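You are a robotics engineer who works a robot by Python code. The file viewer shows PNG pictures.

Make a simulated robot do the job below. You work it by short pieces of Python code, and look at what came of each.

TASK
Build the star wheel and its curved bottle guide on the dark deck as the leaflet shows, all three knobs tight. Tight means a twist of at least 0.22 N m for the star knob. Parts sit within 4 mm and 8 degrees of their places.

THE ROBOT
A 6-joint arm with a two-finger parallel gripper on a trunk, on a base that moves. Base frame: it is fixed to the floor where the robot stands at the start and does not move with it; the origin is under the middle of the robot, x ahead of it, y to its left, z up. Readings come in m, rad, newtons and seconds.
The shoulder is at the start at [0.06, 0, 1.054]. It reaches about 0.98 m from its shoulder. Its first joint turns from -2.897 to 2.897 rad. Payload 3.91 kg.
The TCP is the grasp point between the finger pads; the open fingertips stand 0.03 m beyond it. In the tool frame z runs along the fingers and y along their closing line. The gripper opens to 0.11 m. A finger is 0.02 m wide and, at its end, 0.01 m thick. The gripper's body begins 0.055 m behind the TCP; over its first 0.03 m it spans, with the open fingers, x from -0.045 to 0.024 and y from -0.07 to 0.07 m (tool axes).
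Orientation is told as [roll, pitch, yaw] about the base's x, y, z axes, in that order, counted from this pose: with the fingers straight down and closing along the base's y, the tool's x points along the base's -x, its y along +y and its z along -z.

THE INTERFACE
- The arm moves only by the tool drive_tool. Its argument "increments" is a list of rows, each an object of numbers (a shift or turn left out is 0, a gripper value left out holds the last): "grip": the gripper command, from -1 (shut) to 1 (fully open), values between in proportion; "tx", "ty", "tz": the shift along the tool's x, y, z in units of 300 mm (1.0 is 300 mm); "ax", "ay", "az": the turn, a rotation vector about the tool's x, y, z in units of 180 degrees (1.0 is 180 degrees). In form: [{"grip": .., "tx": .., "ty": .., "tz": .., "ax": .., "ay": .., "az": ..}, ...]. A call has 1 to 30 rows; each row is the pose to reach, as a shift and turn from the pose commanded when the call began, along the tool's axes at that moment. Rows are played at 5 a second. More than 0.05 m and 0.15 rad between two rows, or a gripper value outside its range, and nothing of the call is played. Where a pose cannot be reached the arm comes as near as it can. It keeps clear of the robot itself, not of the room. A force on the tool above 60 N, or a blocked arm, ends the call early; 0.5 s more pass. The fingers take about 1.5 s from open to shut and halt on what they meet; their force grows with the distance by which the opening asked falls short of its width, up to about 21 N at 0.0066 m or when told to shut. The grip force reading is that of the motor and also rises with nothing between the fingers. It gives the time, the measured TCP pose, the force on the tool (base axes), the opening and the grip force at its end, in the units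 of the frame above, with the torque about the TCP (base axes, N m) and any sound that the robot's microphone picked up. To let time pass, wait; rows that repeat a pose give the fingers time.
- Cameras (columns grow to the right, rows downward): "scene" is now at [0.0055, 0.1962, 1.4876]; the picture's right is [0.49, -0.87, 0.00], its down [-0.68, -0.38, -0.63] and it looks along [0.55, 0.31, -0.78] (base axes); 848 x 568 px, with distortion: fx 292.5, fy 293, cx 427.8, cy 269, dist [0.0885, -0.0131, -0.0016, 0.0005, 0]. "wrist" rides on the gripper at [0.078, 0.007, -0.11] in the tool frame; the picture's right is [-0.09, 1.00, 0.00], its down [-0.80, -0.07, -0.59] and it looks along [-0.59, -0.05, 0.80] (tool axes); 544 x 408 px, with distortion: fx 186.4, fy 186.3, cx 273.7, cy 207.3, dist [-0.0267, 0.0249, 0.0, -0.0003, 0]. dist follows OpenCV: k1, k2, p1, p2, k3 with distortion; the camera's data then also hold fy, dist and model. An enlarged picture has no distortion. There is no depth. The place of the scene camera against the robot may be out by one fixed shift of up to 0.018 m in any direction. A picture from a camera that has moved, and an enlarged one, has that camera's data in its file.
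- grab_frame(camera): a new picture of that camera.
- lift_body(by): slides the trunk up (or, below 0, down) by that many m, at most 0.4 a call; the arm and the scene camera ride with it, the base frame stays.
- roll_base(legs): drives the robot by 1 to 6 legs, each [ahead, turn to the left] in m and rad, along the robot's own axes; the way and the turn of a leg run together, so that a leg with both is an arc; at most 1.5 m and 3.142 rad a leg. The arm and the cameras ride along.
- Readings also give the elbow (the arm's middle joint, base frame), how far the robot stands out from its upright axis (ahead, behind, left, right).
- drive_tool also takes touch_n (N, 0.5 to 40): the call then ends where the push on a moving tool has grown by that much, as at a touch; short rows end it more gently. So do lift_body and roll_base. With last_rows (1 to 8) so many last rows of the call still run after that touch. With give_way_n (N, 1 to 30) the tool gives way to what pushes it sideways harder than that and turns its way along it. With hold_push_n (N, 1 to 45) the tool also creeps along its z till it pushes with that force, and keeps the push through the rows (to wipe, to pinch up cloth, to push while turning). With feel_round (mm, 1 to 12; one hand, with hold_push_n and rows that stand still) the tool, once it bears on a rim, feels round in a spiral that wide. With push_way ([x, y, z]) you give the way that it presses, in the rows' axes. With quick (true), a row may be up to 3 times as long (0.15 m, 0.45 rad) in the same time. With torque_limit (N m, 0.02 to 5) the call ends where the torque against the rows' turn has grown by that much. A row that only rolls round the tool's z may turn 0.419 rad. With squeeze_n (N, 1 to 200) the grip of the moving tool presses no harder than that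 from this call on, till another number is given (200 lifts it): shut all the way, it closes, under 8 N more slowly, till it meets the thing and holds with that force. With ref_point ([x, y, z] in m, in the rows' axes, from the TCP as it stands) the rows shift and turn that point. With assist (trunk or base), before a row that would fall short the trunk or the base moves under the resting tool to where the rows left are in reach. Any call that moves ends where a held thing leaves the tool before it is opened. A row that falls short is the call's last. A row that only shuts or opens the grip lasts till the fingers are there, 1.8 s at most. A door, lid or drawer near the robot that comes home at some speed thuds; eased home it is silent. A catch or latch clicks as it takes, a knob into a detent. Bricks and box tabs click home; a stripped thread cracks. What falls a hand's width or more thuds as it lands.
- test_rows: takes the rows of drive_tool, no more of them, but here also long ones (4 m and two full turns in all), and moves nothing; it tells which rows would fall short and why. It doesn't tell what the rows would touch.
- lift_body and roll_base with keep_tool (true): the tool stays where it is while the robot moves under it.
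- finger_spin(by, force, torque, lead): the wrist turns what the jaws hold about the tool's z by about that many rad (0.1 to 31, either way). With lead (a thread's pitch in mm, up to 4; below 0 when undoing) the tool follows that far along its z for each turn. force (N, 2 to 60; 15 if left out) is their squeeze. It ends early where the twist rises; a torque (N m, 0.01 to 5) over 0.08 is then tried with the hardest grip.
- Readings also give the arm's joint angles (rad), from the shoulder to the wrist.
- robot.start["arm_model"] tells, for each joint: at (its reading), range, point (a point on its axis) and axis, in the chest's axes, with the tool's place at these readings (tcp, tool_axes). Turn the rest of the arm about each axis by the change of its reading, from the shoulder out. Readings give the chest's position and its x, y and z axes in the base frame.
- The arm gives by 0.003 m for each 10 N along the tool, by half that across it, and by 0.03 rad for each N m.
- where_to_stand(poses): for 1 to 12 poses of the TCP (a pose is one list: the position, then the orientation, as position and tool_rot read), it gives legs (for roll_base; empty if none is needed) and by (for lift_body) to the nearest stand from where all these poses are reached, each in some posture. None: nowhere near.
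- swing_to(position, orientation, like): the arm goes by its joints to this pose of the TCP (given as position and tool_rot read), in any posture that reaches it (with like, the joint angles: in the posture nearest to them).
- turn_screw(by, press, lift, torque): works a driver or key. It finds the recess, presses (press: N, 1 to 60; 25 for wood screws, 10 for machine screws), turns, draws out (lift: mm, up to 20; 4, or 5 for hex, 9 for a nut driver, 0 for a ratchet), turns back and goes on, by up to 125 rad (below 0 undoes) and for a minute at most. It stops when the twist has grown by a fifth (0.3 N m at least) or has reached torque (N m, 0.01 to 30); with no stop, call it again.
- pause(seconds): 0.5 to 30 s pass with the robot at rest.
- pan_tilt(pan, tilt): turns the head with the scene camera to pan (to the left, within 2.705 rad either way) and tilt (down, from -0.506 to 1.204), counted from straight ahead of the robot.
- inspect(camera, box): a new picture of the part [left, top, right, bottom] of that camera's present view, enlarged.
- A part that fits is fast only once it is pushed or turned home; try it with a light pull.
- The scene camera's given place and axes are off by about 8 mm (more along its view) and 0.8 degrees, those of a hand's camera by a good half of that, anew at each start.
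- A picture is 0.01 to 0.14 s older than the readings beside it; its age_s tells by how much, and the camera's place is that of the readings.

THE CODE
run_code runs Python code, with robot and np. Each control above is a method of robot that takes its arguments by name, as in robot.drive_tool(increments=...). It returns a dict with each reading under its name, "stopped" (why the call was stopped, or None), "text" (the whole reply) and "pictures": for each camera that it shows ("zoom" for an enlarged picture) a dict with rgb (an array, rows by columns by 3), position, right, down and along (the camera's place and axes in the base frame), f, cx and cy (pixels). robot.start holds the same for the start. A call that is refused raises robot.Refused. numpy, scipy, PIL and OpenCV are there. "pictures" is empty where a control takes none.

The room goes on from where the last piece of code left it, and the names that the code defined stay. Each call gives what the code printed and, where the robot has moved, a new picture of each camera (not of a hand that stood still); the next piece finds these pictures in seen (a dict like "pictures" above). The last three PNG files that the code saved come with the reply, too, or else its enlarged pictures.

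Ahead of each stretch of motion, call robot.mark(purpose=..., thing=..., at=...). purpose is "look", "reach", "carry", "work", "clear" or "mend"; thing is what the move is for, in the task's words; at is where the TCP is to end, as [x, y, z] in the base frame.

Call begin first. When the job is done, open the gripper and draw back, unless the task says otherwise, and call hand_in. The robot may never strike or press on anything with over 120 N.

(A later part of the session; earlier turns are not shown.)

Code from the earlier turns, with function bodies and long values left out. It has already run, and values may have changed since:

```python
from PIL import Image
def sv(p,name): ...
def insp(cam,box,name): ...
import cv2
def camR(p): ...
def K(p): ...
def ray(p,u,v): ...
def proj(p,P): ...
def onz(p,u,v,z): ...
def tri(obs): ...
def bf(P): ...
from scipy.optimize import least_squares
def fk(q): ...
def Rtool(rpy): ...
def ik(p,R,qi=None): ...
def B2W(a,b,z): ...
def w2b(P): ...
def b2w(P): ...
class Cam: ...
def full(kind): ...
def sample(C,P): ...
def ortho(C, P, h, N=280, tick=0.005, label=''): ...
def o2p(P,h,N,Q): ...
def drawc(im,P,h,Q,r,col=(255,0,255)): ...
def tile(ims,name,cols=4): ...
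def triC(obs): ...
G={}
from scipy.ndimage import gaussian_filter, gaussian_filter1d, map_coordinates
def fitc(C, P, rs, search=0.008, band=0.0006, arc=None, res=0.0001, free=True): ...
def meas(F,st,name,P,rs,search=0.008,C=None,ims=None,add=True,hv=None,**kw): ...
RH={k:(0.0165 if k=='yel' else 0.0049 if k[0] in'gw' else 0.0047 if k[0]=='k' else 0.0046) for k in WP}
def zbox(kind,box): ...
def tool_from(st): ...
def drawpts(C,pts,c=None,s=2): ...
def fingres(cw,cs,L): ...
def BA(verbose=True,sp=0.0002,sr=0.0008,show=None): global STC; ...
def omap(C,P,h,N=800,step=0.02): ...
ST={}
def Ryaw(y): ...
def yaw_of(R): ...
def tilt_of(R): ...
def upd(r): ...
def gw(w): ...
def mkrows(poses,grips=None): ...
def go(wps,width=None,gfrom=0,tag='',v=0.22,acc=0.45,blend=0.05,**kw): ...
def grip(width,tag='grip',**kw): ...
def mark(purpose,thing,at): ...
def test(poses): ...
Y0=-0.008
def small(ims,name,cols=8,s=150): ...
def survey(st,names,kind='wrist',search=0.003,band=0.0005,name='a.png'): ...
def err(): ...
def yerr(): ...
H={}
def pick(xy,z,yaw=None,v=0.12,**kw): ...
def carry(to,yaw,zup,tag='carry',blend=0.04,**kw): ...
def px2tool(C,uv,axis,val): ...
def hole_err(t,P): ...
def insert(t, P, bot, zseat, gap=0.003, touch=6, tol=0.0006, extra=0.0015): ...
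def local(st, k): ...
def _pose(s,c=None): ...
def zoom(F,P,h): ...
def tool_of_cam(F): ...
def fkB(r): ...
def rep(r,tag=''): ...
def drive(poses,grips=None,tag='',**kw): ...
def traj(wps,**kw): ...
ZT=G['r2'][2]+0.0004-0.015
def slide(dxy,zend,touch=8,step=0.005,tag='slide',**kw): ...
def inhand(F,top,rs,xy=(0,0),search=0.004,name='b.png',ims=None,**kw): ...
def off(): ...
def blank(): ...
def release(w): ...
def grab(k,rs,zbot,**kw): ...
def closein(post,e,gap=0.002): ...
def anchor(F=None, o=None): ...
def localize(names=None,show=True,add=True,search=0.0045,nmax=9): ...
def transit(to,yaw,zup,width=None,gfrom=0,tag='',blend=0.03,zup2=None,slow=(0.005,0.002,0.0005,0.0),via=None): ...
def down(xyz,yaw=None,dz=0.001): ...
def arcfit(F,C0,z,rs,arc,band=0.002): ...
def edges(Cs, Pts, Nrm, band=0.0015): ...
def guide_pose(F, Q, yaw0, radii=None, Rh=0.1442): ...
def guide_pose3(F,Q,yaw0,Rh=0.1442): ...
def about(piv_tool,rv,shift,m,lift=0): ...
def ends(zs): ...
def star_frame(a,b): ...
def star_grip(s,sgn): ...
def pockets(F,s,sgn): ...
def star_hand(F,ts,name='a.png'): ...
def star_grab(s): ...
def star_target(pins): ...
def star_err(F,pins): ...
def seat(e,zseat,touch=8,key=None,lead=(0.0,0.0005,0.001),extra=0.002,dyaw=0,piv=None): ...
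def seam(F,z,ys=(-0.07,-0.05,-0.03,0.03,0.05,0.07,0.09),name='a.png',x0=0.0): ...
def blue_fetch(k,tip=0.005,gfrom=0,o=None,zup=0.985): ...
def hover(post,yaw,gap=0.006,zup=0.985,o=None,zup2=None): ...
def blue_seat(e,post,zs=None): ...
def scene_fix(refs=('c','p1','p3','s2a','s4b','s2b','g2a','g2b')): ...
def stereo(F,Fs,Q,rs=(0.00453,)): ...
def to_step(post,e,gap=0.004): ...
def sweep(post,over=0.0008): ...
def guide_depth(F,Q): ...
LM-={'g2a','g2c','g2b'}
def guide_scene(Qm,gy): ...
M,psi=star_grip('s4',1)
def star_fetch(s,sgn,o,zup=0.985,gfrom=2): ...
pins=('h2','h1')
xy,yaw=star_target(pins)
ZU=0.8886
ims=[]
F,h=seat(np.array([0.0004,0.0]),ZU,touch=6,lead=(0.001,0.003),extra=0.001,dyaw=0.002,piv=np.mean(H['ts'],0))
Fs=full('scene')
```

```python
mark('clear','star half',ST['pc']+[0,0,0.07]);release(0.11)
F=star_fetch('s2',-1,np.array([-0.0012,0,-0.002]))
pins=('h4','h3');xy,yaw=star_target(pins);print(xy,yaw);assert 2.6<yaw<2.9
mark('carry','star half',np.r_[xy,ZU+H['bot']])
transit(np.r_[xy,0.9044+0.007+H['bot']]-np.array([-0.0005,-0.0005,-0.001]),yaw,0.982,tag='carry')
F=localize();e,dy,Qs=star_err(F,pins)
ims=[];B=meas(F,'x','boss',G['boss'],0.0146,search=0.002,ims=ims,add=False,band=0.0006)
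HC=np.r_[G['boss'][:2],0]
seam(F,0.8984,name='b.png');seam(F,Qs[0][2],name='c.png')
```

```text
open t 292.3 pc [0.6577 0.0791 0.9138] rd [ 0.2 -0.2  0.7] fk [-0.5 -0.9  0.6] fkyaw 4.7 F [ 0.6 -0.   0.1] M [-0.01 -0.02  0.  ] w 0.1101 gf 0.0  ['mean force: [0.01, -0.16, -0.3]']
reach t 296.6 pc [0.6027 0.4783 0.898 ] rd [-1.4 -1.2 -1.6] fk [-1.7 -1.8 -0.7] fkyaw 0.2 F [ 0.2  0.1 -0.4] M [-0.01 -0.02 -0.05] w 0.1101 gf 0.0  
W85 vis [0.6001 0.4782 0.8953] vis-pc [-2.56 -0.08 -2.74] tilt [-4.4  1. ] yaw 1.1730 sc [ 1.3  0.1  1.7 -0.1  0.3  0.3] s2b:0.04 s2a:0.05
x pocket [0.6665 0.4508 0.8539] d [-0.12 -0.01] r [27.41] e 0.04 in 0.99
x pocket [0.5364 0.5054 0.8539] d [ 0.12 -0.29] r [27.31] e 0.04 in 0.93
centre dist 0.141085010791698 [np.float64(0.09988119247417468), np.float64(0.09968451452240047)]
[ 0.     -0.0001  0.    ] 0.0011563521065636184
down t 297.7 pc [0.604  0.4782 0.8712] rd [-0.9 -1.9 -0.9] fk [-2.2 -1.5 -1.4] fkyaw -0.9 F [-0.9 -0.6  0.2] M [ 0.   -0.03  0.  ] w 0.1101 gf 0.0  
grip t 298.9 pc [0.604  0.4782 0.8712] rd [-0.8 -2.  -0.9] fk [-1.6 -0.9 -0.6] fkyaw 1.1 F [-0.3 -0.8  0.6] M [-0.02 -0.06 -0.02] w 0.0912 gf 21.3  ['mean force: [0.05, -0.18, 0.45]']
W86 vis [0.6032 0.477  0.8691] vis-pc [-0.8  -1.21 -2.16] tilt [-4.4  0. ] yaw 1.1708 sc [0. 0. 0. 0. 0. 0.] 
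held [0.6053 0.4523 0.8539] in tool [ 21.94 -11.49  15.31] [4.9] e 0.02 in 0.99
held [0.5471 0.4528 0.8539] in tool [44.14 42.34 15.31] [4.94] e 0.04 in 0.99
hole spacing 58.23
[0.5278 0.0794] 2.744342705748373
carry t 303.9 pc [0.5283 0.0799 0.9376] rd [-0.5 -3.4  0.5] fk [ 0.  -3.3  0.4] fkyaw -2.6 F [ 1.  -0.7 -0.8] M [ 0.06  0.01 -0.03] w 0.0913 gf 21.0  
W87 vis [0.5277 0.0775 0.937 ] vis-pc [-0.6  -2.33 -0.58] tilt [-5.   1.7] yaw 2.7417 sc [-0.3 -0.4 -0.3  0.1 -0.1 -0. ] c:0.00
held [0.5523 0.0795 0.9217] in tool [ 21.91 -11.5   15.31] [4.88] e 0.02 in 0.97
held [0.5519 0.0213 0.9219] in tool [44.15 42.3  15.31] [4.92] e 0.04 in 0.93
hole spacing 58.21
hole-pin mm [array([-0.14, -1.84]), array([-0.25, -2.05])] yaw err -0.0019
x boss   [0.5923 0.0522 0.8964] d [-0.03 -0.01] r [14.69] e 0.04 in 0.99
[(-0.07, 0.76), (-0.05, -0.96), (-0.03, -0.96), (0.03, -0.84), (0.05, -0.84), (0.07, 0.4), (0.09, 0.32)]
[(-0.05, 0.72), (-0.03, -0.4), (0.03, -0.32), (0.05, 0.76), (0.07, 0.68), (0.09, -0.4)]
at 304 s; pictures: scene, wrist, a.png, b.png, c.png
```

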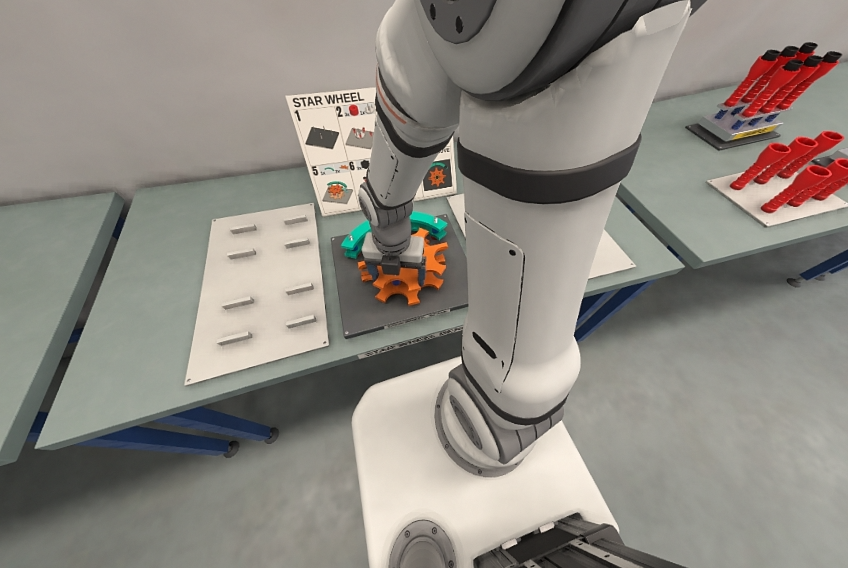

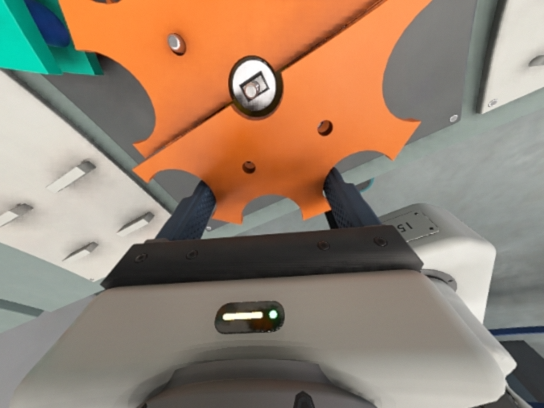

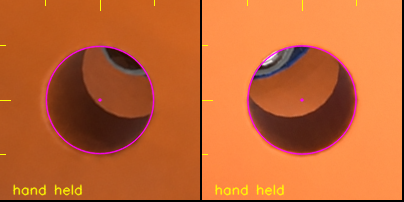

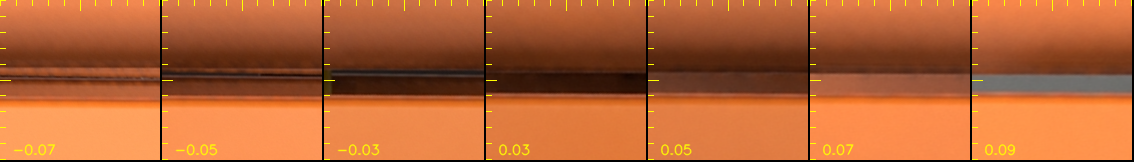

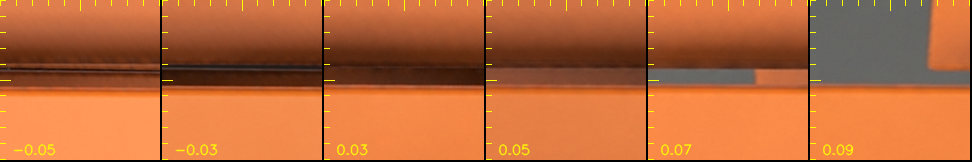

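```python
p=ST['pc'].copy();R=ST['Rc'].copy()
drive([(p+[0,0.0008,-d],R) for d in (0.001,0.003,0.0045,0.005)],tag='near')
F=localize();e,dy,Qs=star_err(F,pins)
assert np.linalg.norm(e)<0.002
F,h=seat(np.array([max(e[0],0)*0.7,e[1]*0.6]),ZU,touch=6,lead=(0.0005,0.002),extra=0.0015)
Image.fromarray(zoom(F,np.r_[0.57,0.052,ST['pv'][2]-H['top']],0.06).rgb).save('b.png')
Fs=full('scene');Image.fromarray(zoom(Fs,np.r_[0.60,0.052,0.89],0.12).rgb).save('a.png')
```

```text
near t 305.1 pc [0.5283 0.0807 0.9326] rd [ 0.3 -0.9  0.8] fk [ 0.3 -2.4  0.6] fkyaw -2.6 F [-0.   0.6 -1.4] M [-0.01  0.07  0.01] w 0.0912 gf 20.7  
W88 vis [0.528  0.0792 0.9323] vis-pc [-0.31 -1.49 -0.33] tilt [-4.1  1. ] yaw 2.7415 sc [ 0.5  0.1  0.1 -0.   0.1  0. ] c:0.00
held [0.5527 0.0812 0.9169] in tool [ 21.91 -11.53  15.31] [4.86] e 0.02 in 0.96
held [0.5522 0.023  0.9172] in tool [44.14 42.29 15.3 ] [4.92] e 0.04 in 1.00
hole spacing 58.23
hole-pin mm [array([ 0.17, -0.16]), array([ 0.03, -0.39])] yaw err -0.0023
seat t 307.2 pc [0.5282 0.0808 0.9144] rd [ 0.1 -0.9  0.2] fk [ 0.1 -1.2 -0.2] fkyaw -2.6 F [-0.8  0.2  1.4] M [ 0.03 -0.04 -0.03] w 0.0912 gf 20.8 stopped in row 6: the force on the tool changed by as much as was asked; the commanded pose now lies on the row's line, as far along as the tool got 
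W89 vis [0.5279 0.0807 0.9128] vis-pc [-0.35 -0.1  -1.62] tilt [-5.6 -5.4] yaw 2.7399 sc [ 0.7  0.7  0.5 -0.1  0.1  0. ] c:0.01
above seat mm -1.0
at 307 s; pictures: scene, wrist, b.png, a.png
```

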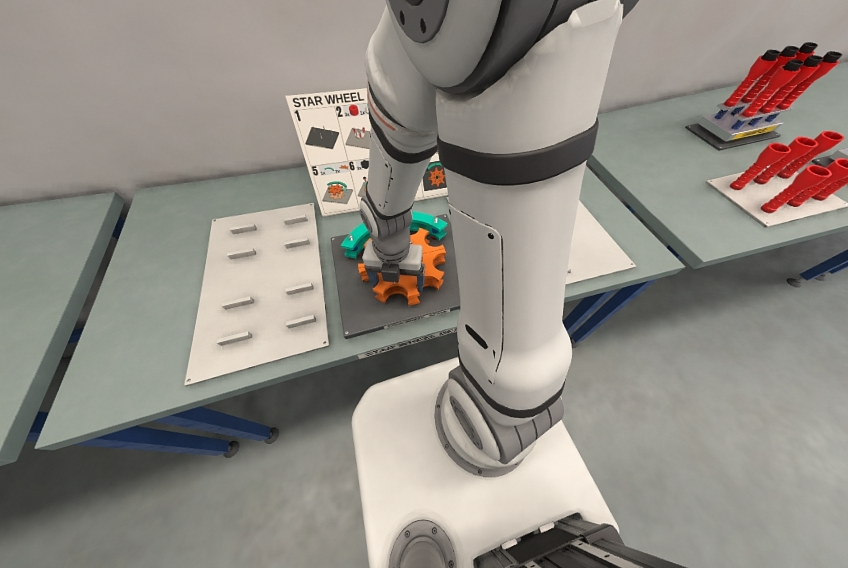

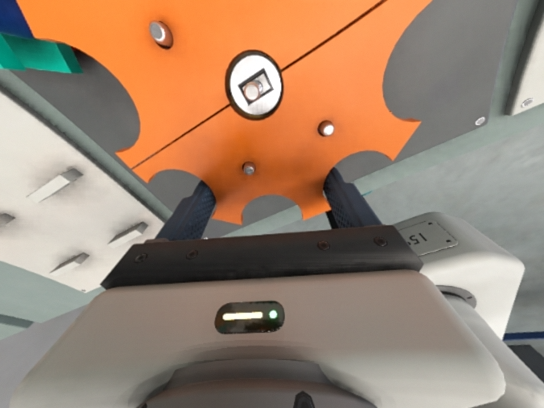

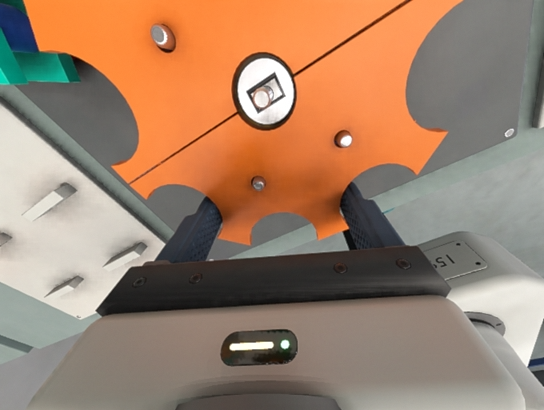

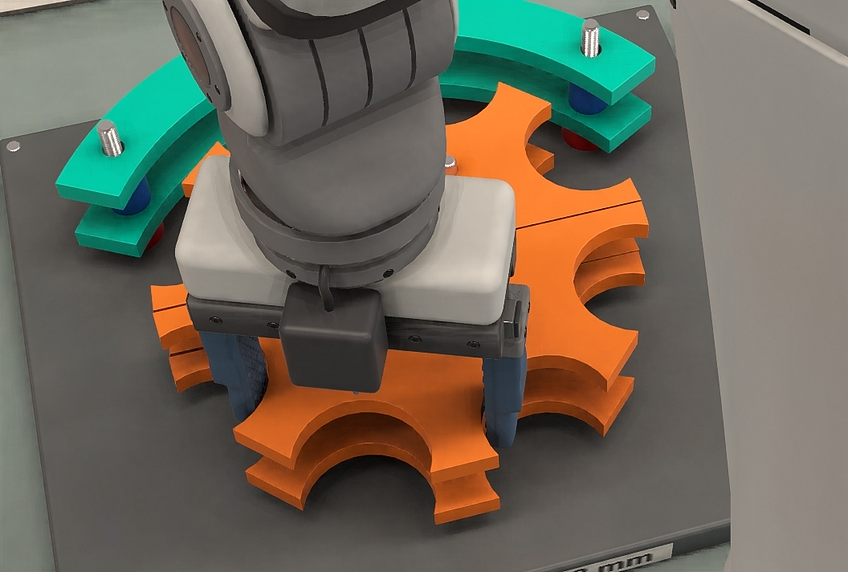

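```python
mark('clear','star half',ST['pc']+[0,0,0.07]);release(0.108)
mark('reach','washer',np.r_[G['wash'][:2],0.859])
transit(np.r_[G['wash'][:2],0.882]-np.array([0.0003,-0.001,0.0]),Y0,0.985,tag='reach',zup2=0.965,width=0.074,gfrom=5)
RH['k1']=RH['k2']=RH['knob3']=0.00465
F=localize(names=['k1','k2','knob3','c','p1','p3'],add=False)
ims=[]
Wc=meas(F,'x','wash',G['wash'],0.0275,search=0.003,ims=ims,add=False,band=0.0012)
Wh=meas(F,'x','wash',G['wash'],0.0047,search=0.003,ims=ims,add=False,band=0.0006)
tile([cv2.resize(m,(400,400)) for m in ims],'a.png');Image.fromarray(zoom(F,G['wash'],0.04).rgb).save('b.png')
Image.fromarray(ortho(zoom(F,G['wash'],0.04),G['wash'],0.04,N=800,tick=0.001)).save('c.png');print(G['wash'])
```

```text
open t 307.9 pc [0.5282 0.0808 0.9144] rd [ 0.2 -0.8 -0. ] fk [ 0.1 -1.2 -0.2] fkyaw -2.6 F [-0.  -0.4 -0.4] M [-0.01  0.01  0.  ] w 0.1082 gf 0.0  ['mean force: [-0.06, -0.17, -0.16]']
reach t 314.7 pc [ 0.6338 -0.407   0.882 ] rd [ 0.8 -1.6  0.9] fk [ 0.9 -2.   1.1] fkyaw -0.7 F [ 1.3 -0.7  0. ] M [ 0.02  0.01 -0.02] w 0.0741 gf 0.0  
W90 vis [ 0.6344 -0.4081  0.8821] vis-pc [ 0.56 -1.06  0.12] tilt [4.5 3. ] yaw -0.0087 sc [0. 0. 0. 0. 0. 0.] 
x wash   [ 0.6344 -0.4077  0.8347] d [0.28 0.27] r [27.49] e 0.10 in 0.60
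x wash   [ 0.6345 -0.4078  0.8347] d [0.36 0.24] r [4.54] e 0.02 in 1.00
[ 0.6341 -0.408   0.8347]
at 315 s; pictures: scene, wrist, a.png, b.png, c.png
```

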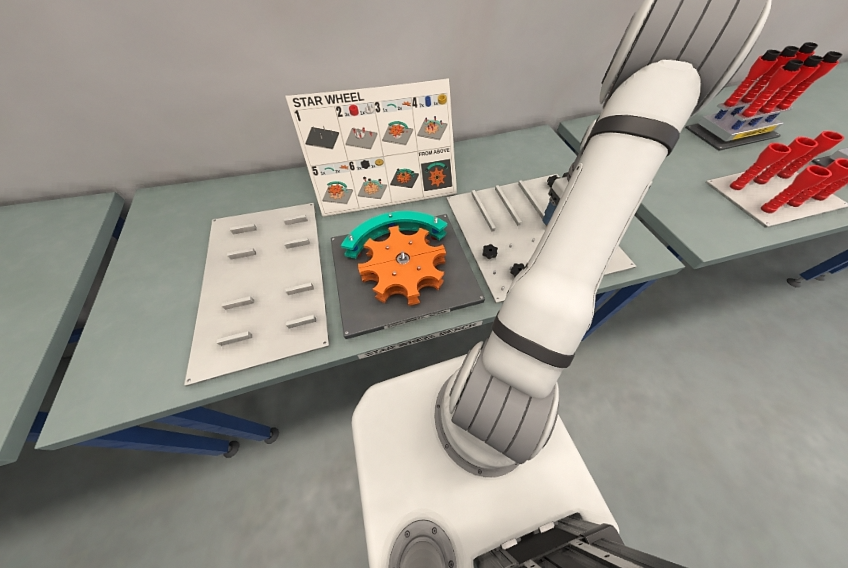

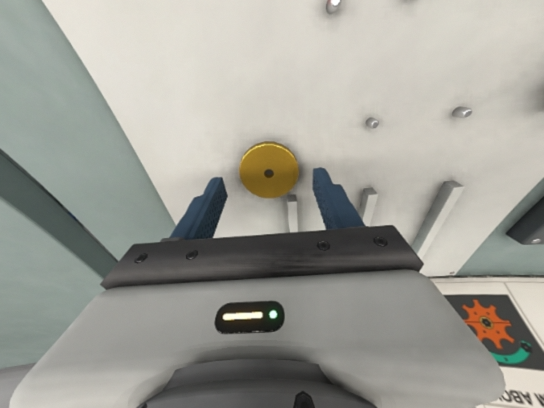

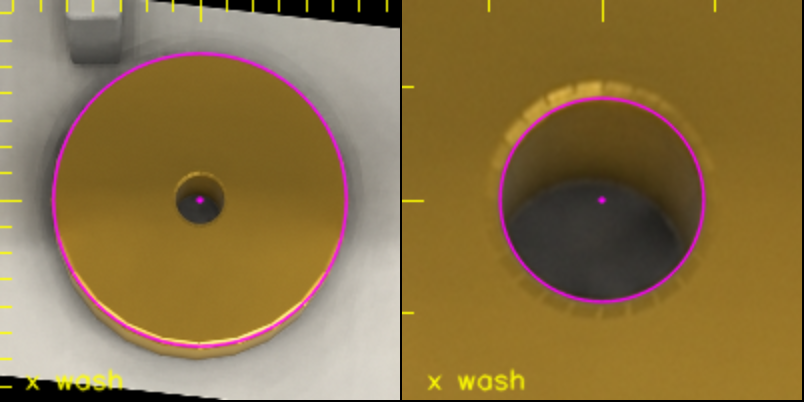

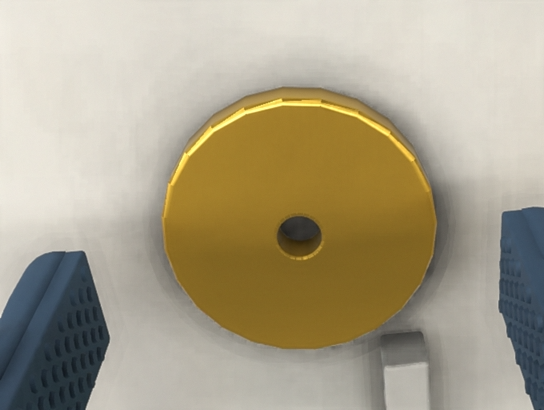

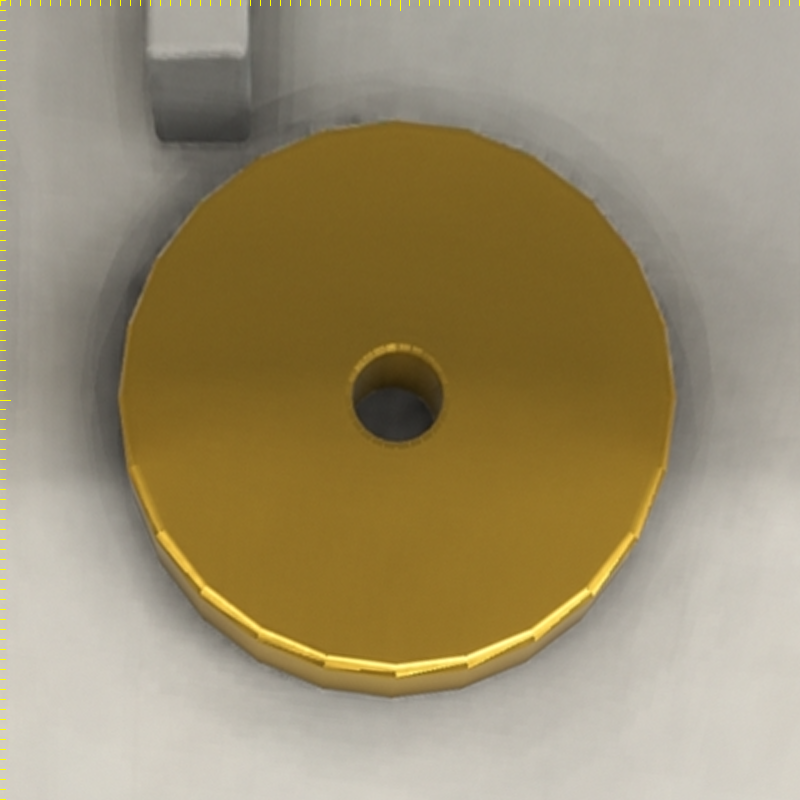

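```python
tg=np.r_[Wh[:2],0.8588]-off();p=ST['pc'].copy();R=ST['Rc'].copy()
r=drive([(np.r_[tg[:2],z],R) for z in np.linspace(p[2],tg[2],6)[1:]],tag='down',touch_n=8)
G['wash'][2]=0.8345;H['rs']=[0.00453]
F=grab('wash',H['rs'],ZT)
ims=[];inhand(F,H['top'],[0.0275],xy=H['t'][:2],search=0.001,ims=ims,band=0.001)
mark('carry','washer',np.r_[G['c'][:2],0.8984+H['bot']])
LM|={'dFR','dFL'}
F,e=hover('c',Y0,o=np.array([-0.0003,-0.001,-0.001]),zup=0.982,gap=0.008)
Q=ST['pv']+ST['Rv']@H['t'];LM|={'p1','p3'};Fs=scene_fix();X=stereo(F,Fs,Q);print((X-G['c'])*1e3)
Image.fromarray(zoom(Fs,Q-[0,0,0.02],0.05).rgb).save('b.png')
```

```text
down t 316.2 pc [ 0.6339 -0.4067  0.8587] rd [ 0.7 -3.4  0.9] fk [ 1.1 -2.6  2.1] fkyaw -0.8 F [ 0.3  0.5 -0.4] M [-0.05  0.03 -0.04] w 0.0741 gf 0.0  
grip t 317.3 pc [ 0.6339 -0.4067  0.8587] rd [ 0.2 -3.2  0.8] fk [ 0.5 -2.3  1.6] fkyaw -0.1 F [-0.5  0.   0.5] M [0. 0. 0.] w 0.0553 gf 20.9  ['mean force: [0.04, -0.55, 0.08]']
W91 vis [ 0.6348 -0.4083  0.8589] vis-pc [ 0.84 -1.56  0.26] tilt [2.5 4.1] yaw -0.0080 sc [0. 0. 0. 0. 0. 0.] 
held [ 0.635  -0.4083  0.8345] in tool [-0.31 -0.04 24.44] [4.51] e 0.04 in 1.00
held [ 0.6348 -0.4082  0.8345] in tool [-0.18 -0.03 24.44] [27.49] e 0.10 in 0.60
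carry t 321.7 pc [0.592  0.0535 0.9632] rd [-0.8 -2.3  1.2] fk [-0.6 -1.9  0.7] fkyaw -0.5 F [ 0.2  0.7 -1.5] M [0.02 0.01 0.02] w 0.0553 gf 20.9  
W92 vis [0.5909 0.0525 0.9629] vis-pc [-1.11 -1.   -0.3 ] tilt [3.8 1.8] yaw -0.0097 sc [ 0.4 -0.3  0.1  0.1  0.1  0.2] dFR:0.00
held [0.5912 0.0525 0.9385] in tool [-0.33 -0.02 24.44] [4.51] e 0.04 in 0.97
hole-post mm [-0.83  0.11]
scene fix [] []
w held   [0.5912 0.0525 0.9385] d [-0.   -0.01] r [4.5] e 0.04 in 0.96
s held   [0.5914 0.0522 0.9385] d [ 0.29 -0.33] r [4.47] e 0.08 in 0.76
stereo [0.5903 0.0525 0.94  ] minus guess [-0.86 -0.01  1.46] [0.1366 0.1366]
[-1.6909  0.0959 17.6066]
at 322 s; pictures: scene, wrist, a.png, b.png
```

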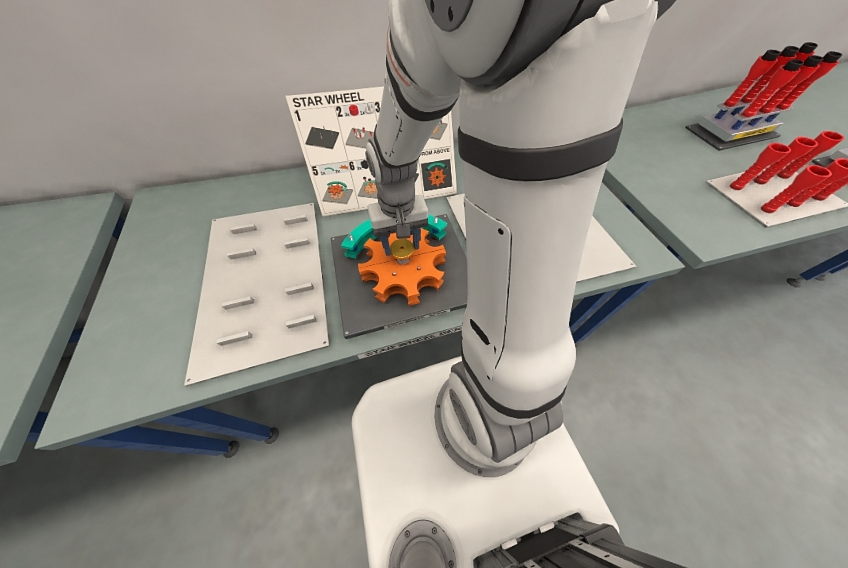

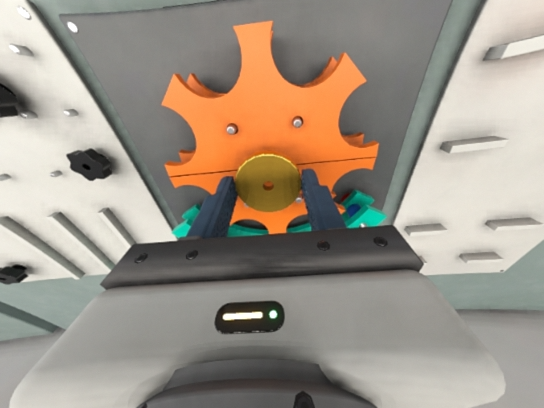

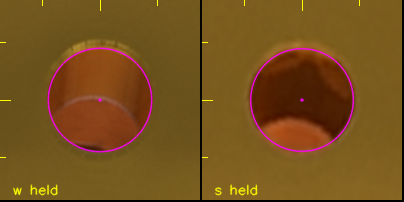

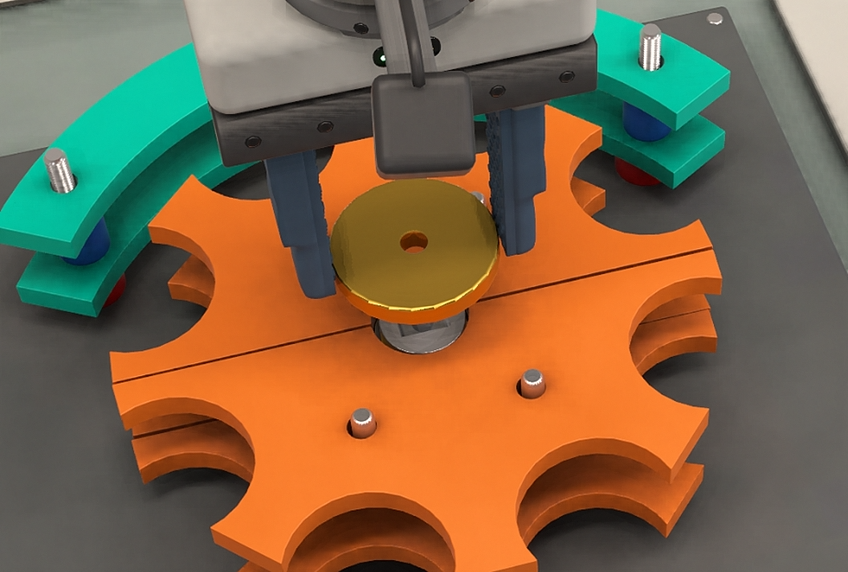

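```python
ims=[];D_=[]
for k in ('h3','h4'):
    Pk=meas(F,'x',k,G[k],0.0023,search=0.0015,ims=ims,add=False,band=0.0003);D_.append(Pk-G[k])
    meas(F,'x',k,np.r_[G[k][:2],0.8984],0.00484,search=0.0015,ims=ims,add=False,band=0.0004)
    meas(F,'x',k,G[k]-[0,0,0.003],0.004,search=0.0015,ims=ims,add=False,band=0.0003)
tile([cv2.resize(m,(260,260)) for m in ims],'a.png',6)
```

```text
x h3     [0.5517 0.0238 0.9044] d [-0.4   0.46] r [2.23] e 0.02 in 0.86
x h3     [0.5518 0.0246 0.8984] d [-0.35  1.22] r [4.91] e 0.04 in 0.76
x h3     [0.5513 0.0243 0.9014] d [-0.87  0.96] r [3.98] e 0.05 in 0.69
x h4     [0.5524 0.0819 0.9044] d [-0.05  0.56] r [2.23] e 0.02 in 0.89
x h4     [0.5521 0.0828 0.8984] d [-0.37  1.41] r [4.76] e 0.07 in 0.70
x h4     [0.552  0.0818 0.9014] d [-0.44  0.44] r [4.06] e 0.06 in 0.79
at 322 s; pictures: a.png
```

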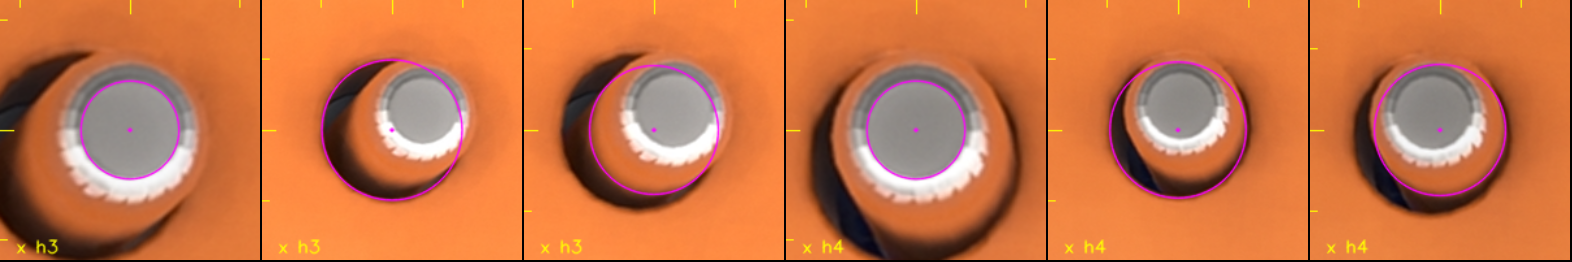

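```python
p=ST['pc'].copy();R=ST['Rc'].copy();xy=p[:2]+[0.0005,0.0001];ze=0.9080+H['bot']-off()[2]
r=drive([(np.r_[xy,z],R) for z in np.r_[p[2]-0.001,np.linspace(p[2]-0.003,ze,5)]],tag='to step',touch_n=6)
for k in ('h1','h2','h3','h4'): RH[k]=0.00225
def wash_err():
    F=localize(names=['c','h3','h4','h1','h2','dFR','p1','p3'],add=False);ims=[]
    Pc=meas(F,'x','c',G['c'],0.003,search=0.002,ims=ims,add=False,band=0.0003)
    Q=ST['pv']+ST['Rv']@H['t'];print('hole - stud',(Q-Pc)*1e3);tile(ims,'a.png')
    Image.fromarray(ortho(zoom(F,Q,0.01),Q,0.01,N=500,tick=0.001)).save('b.png');return F,(Q-Pc)[:2]
F,e=wash_err()
```

```text
to step t 323.3 pc [0.5925 0.0536 0.9402] rd [-1.  -0.2  2.3] fk [-0.5 -1.1  1.6] fkyaw 0.8 F [ 0.2 -3.  -3. ] M [-0.08 -0.05  0.01] w 0.0553 gf 21.0  
W93 vis [0.5917 0.053  0.94  ] vis-pc [-0.78 -0.58 -0.2 ] tilt [1.  5.3] yaw -0.0110 sc [-0.3  0.4  0.2  0.1  0.1  1.4] c:0.45 h4:0.09 h3:0.45 dFR:0.05
x c      [0.5916 0.0521 0.9223] d [-0.42 -0.34] r [2.95] e 0.02 in 1.00
hole - stud [ 0.3319  0.8938 -6.7953]
at 323 s; pictures: scene, wrist, a.png, b.png
```

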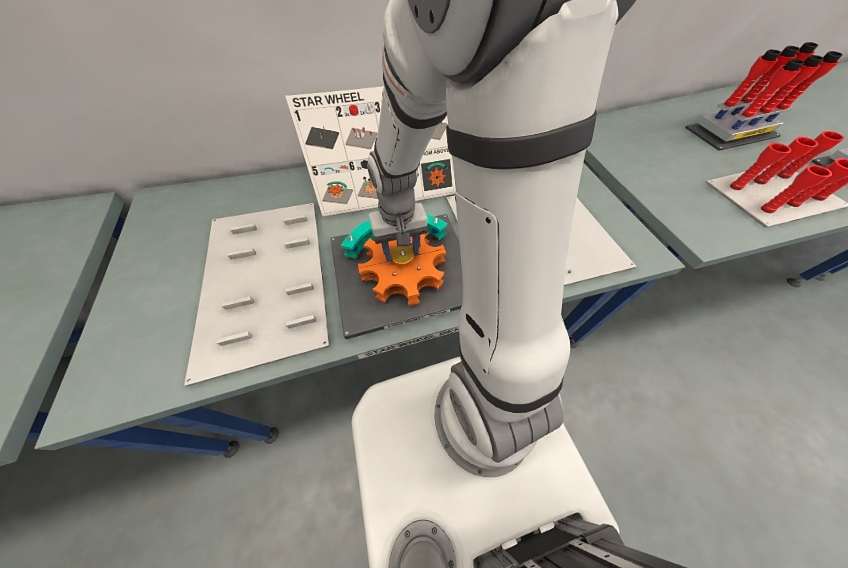

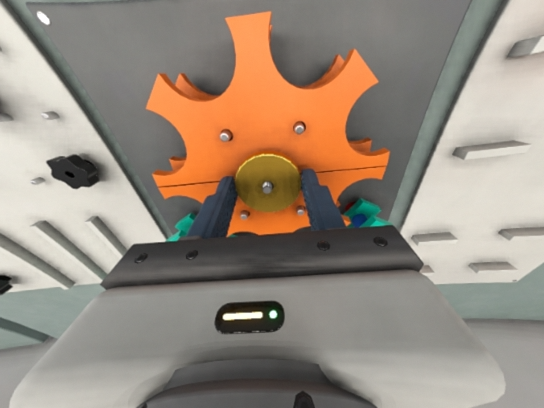

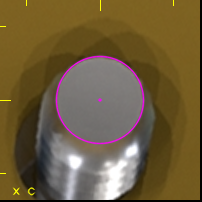

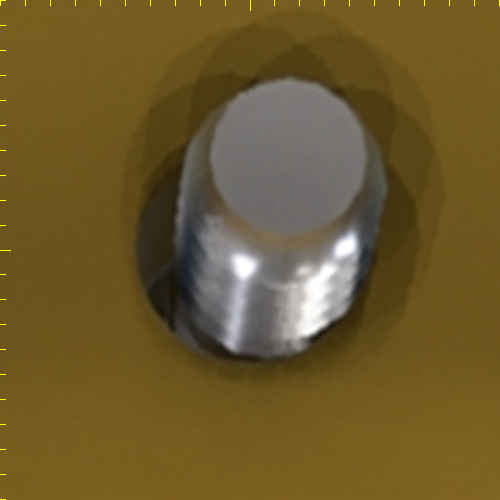

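```python
for k in ('h1','h2','h3','h4','boss'): G[k]=G[k]+[-0.0001,0.0005,0]
F,h=seat(np.array([0.0002,0.0010]),0.8984,touch=8,lead=(0,0.0005,0.002),extra=0.0012)
F,e=wash_err();print((ST['pv'][2]-H['bot']-0.8984)*1e3)
```

```text
seat t 324.9 pc [0.5923 0.0526 0.9362] rd [-0.4 -1.1 -0.1] fk [-0.1 -1.7  0.1] fkyaw 1.3 F [ 0.   1.3 -1.5] M [-0.03 -0.01 -0.01] w 0.0553 gf 21.5 stopped in row 5: the force on the tool changed by as much as was asked; the commanded pose now lies on the row's line, as far along as the tool got 
W94 vis [0.5912 0.0517 0.9346] vis-pc [-1.11 -0.83 -1.56] tilt [3.5 4.9] yaw -0.0102 sc [ 1.1 -0.3 -1.3  0.3 -0.1 -1.8] c:0.07 dFR:0.03
above seat mm 4.3
W95 vis [0.5911 0.0518 0.9346] vis-pc [-1.17 -0.78 -1.54] tilt [3.5 4.9] yaw -0.0098 sc [ 1.1 -0.3 -1.4  0.3  0.2 -2.1] c:0.02 h4:0.31 h3:0.10 dFR:0.02
x c      [0.592  0.0524 0.9223] d [0.02 0.02] r [2.97] e 0.02 in 0.91
hole - stud [ -0.6853  -0.5967 -12.1792]
4.318779492896385
at 325 s; pictures: scene, wrist, a.png, b.png
```

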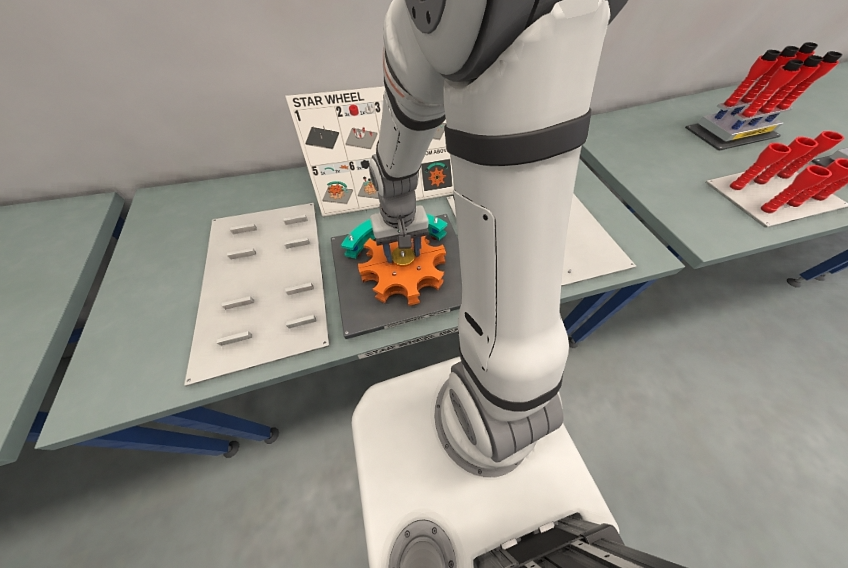

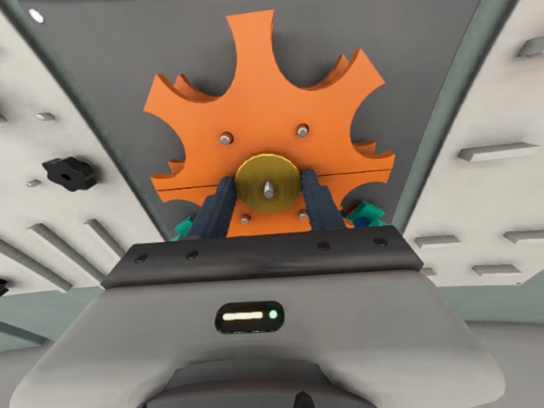

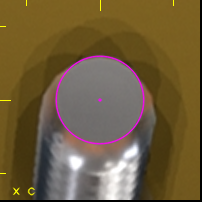

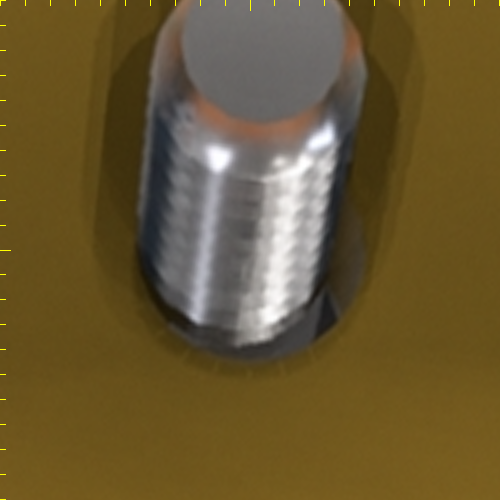

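```python
mark('work','washer',np.r_[G['c'][:2],0.8984+H['bot']])
LM|={'h3','h4'}
F,d=sweep('c',over=0.0005)
F,e=wash_err();print((ST['pv'][2]-H['bot']-0.8984)*1e3)
Fs=full('scene');Image.fromarray(zoom(Fs,np.r_[G['c'][:2],0.90],0.045).rgb).save('c.png')
```

```text
off [-0.7011 -0.5518]
sweep t 326.3 pc [0.5931 0.0532 0.9301] rd [-0.3 -1.8  1. ] fk [ 0.  -2.1  1.8] fkyaw 0.4 F [-0.5  0.5  6.3] M [-0.12  0.04  0.  ] w 0.0553 gf 20.9  
W96 vis [0.5924 0.0525 0.9303] vis-pc [-0.75 -0.74  0.19] tilt [-0.7  3.1] yaw -0.0093 sc [-0.1  0.2 -0.9 -0.   0.3 -0.7] c:0.05 h4:0.27 h3:0.09
sank mm 4.308809800234847
W97 vis [0.5924 0.0525 0.9303] vis-pc [-0.75 -0.74  0.19] tilt [-0.7  3.1] yaw -0.0093 sc [-0.1  0.2 -0.9 -0.   0.3 -0.7] c:0.04 h4:0.28 h3:0.09
x c      [0.5919 0.0524 0.9223] d [-0.04  0.03] r [2.96] e 0.02 in 0.89
hole - stud [  0.6514  -0.0279 -16.4848]
0.012856494770785432
at 326 s; pictures: scene, wrist, a.png, b.png, c.png
```

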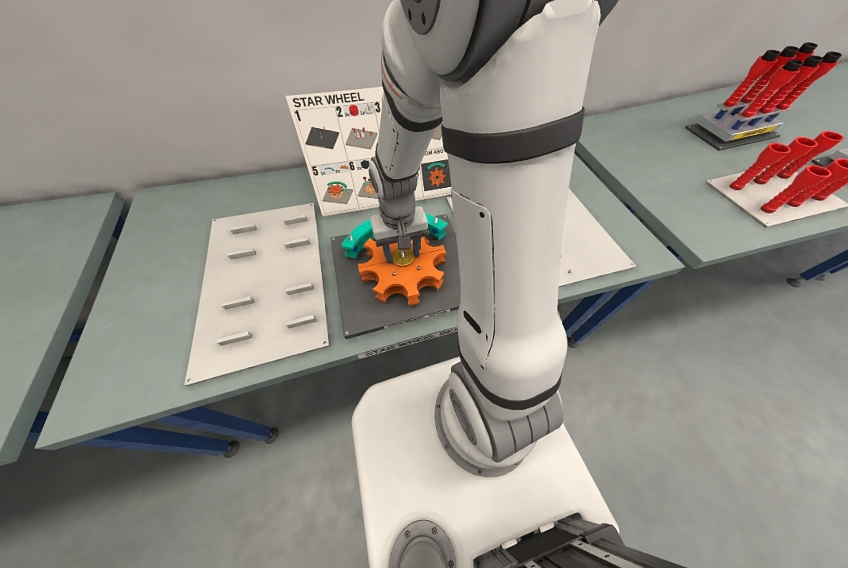

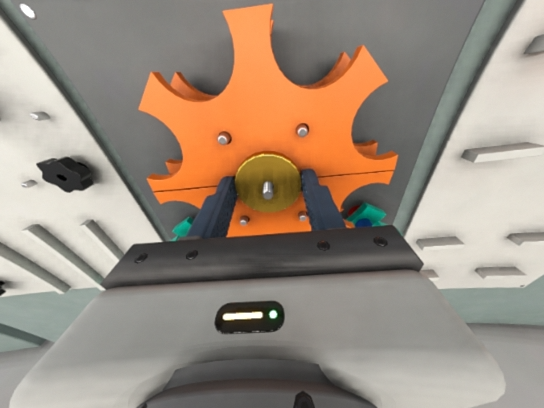

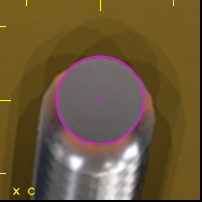

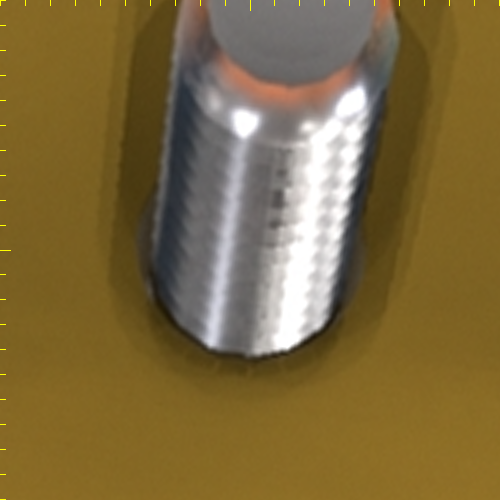

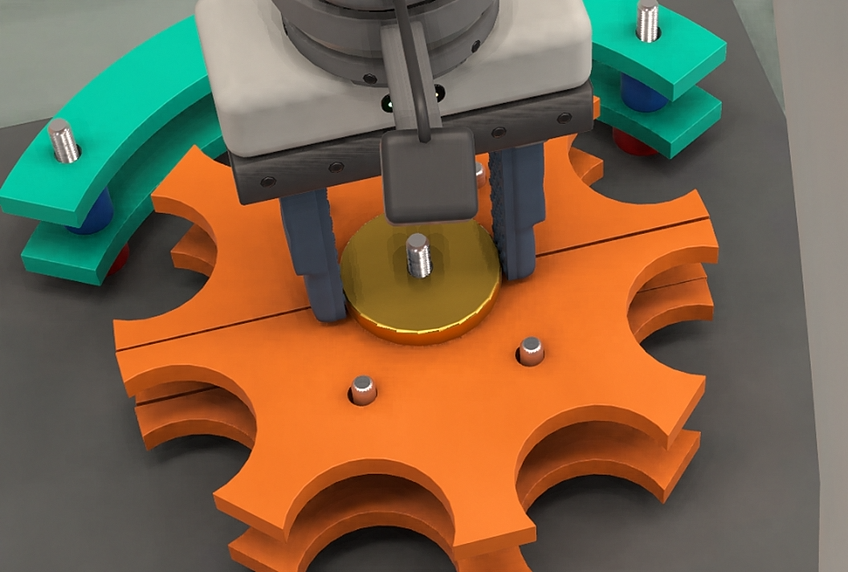

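```python
def knob_fit(F,P,name='b.png'):
    C=zoom(F,P,0.026);an=np.radians(np.arange(0,360,3.));d=np.arange(0.013,0.0245,0.00005)
    pts=P+d[None,:,None]*np.stack([np.cos(an),np.sin(an),0*an],-1)[:,None,:]
    pr=np.log(sample(C,pts).astype(float).mean(-1)+15);g=abs(gaussian_filter1d(pr,3,axis=1,order=1));rr=d[g.argmax(1)]
    o,_=F.pose();v=(P-o)[:2];w=(np.c_[np.cos(an),np.sin(an)]@v/np.linalg.norm(v))>-0.15
    best=None
    for ph in np.radians([0,15,30,45]):
        f=lambda x:(x[0]+x[1]*np.cos(6*(an-x[2]))-rr*1e3)[w]
        s=least_squares(f,[18,2,ph],loss='cauchy',f_scale=0.3,bounds=([14,0.5,-9],[22,4,9]))
        if best is None or s.cost<best.cost: best=s
    x=best.x;im=ortho(C,P,0.028,N=500)
    for a in an: drawc(im,P,0.028,P+(x[0]+x[1]*np.cos(6*(a-x[2])))*1e-3*np.array([np.cos(a),np.sin(a),0]),0.00005)
    Image.fromarray(im).save(name);print('knob r',x[:2].round(2),'lobe angle',np.degrees(x[2])%60);return x[2]%(np.pi/3)
mark('clear','washer',ST['pc']+[0,0,0.05]);release(0.066)
mark('reach','star knob',np.r_[G['k2'][:2],0.869])
transit(np.r_[G['k2'][:2],0.893]-np.array([0.0,-0.001,0.0]),np.radians(-27.8),0.98,tag='reach',zup2=0.97,width=0.056,gfrom=3)
F=localize(names=['k1','k2','c','p1','p3','dFR','dBR'],add=False)
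ims=[];Pk=meas(F,'x','k2',G['k2'],0.00465,search=0.003,ims=ims,add=False);tile(ims,'a.png')
lobe=knob_fit(F,Pk)
```

```text
open t 327.5 pc [0.5931 0.0532 0.9301] rd [-0.3 -1.8  1. ] fk [-0.3 -2.3  1.8] fkyaw -0.8 F [-0.8  0.3  0.2] M [0.01 0.   0.04] w 0.0653 gf 0.1  ['mean force: [-0.21, 0.15, -0.25]']
reach t 330.6 pc [ 0.588  -0.1808  0.893 ] rd [ 0.6 -2.6 -1.4] fk [ 0.8 -1.5 -0.9] fkyaw 5.4 F [ 0.1  0.  -0.7] M [ 0.    0.   -0.01] w 0.0556 gf 0.1  
W98 vis [ 0.5878 -0.1816  0.8903] vis-pc [-0.12 -0.81 -2.67] tilt [ 2.8 -3. ] yaw -0.4816 sc [ 1.3  0.8 -0.5 -0.8  1.1 -0.1] k2:0.11 k1:0.05 p3:0.02
x k2     [ 0.588  -0.1816  0.8512] d [0.04 0.15] r [4.44] e 0.04 in 0.86
knob r [18.48  2.07] lobe angle 32.707385445995776
at 331 s; pictures: scene, wrist, a.png, b.png
```

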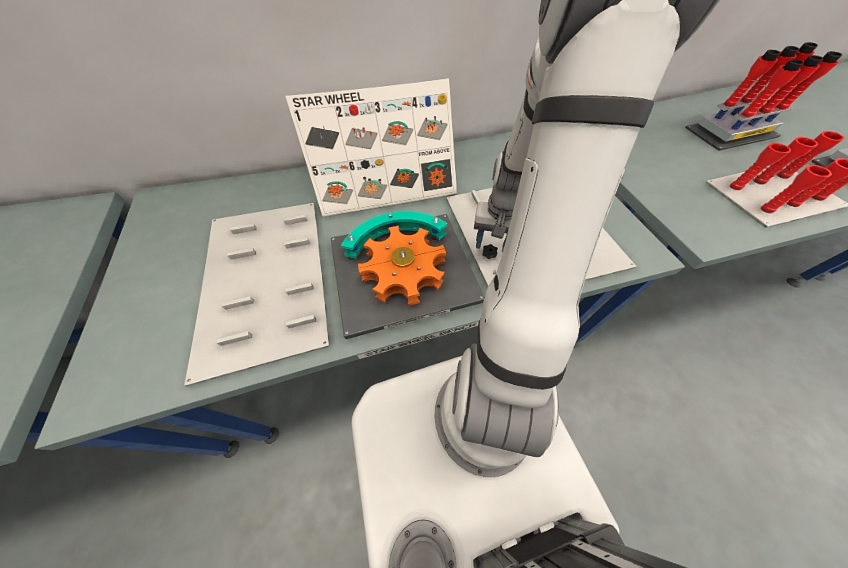

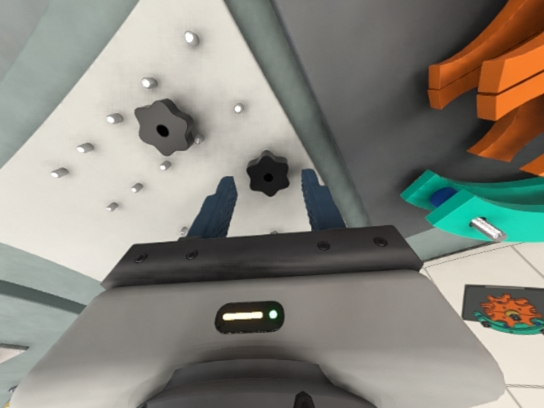

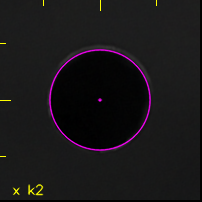

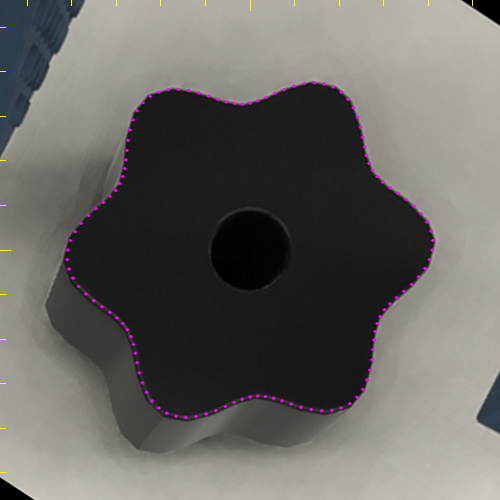

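```python
ims=[];P1=meas(F,'x','k1',G['k1'],0.00465,search=0.002,ims=ims,add=False);lobe1=knob_fit(F,P1,'c.png')
KY=lobe-np.pi/3
down(np.r_[Pk[:2],0.867],yaw=KY,dz=0)
H['rs']=[0.0045];LM|={'k1'}
F=grab('k2',H['rs'],ZT)
mark('carry','star knob',np.r_[G['c'][:2],0.9064+H['bot']])
F,e=hover('c',KY,o=np.array([-0.0005,-0.001,-0.001]),zup=0.992,gap=0.006)
Q=ST['pv']+ST['Rv']@H['t'];Fs=scene_fix();X=stereo(F,Fs,Q,rs=(0.0045,));print((X-G['c'])*1e3)
Image.fromarray(zoom(Fs,Q-[0,0,0.02],0.04).rgb).save('b.png')
```

```text
x k1     [ 0.5096 -0.2269  0.8512] d [-0.   -0.05] r [4.65] e 0.04 in 0.92
knob r [18.54  2.07] lobe angle 13.454896327958577
down t 331.7 pc [ 0.5881 -0.1808  0.8697] rd [ 1.2 -1.7  0.3] fk [ 1.  -1.6 -0.7] fkyaw -3.4 F [-0.1  0.1  0. ] M [-0.02  0.03  0.  ] w 0.0556 gf 0.0  
grip t 332.5 pc [ 0.5881 -0.1808  0.8697] rd [ 1.2 -1.6  0.4] fk [ 1.8 -2.  -0.1] fkyaw 3.6 F [ 0.4 -0.2  0.9] M [ 0.01  0.03 -0.01] w 0.0357 gf 20.7  ['mean force: [0.11, -0.25, 0.44]']
W99 vis [ 0.589  -0.1812  0.868 ] vis-pc [ 0.93 -0.43 -1.68] tilt [ 3.5 -2.8] yaw -0.4733 sc [-0.8  0.4 -0.4 -0.1 -0.2 -0.1] k1:0.01
held [ 0.5884 -0.1808  0.8512] in tool [ 0.78 -0.04 16.76] [4.45] e 0.04 in 0.77
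carry t 336.0 pc [0.5932 0.0531 0.9703] rd [-0.3 -1.1 -1.5] fk [-1.3 -1.9 -1.1] fkyaw 4.2 F [ 0.3  0.4 -0.7] M [ 0.01  0.01 -0.01] w 0.0357 gf 21.0  
W100 vis [0.5917 0.0518 0.9679] vis-pc [-1.51 -1.27 -2.37] tilt [ 4.2 -1.7] yaw -0.4733 sc [0.7 0.7 0.1 0.8 0.7 0.3] h4:0.28 h3:0.14 p1:0.10 dFR:0.40 k1:0.08
held [0.5914 0.0519 0.9512] in tool [ 0.34 -0.12 16.76] [4.5] e 0.08 in 0.56
hole-post mm [-0.63 -0.47]
scene fix [] []
w held   [0.5914 0.0519 0.9512] d [-0.01  0.  ] r [4.48] e 0.12 in 0.52
s held   [0.5912 0.0522 0.9512] d [-0.13  0.29] r [4.34] e 0.05 in 0.79
stereo [0.5911 0.0522 0.9515] minus guess [-0.27  0.23  0.31] [0.1312 0.1312]
[-0.8915 -0.237  29.1242]
at 336 s; pictures: scene, wrist, c.png, a.png, b.png
```

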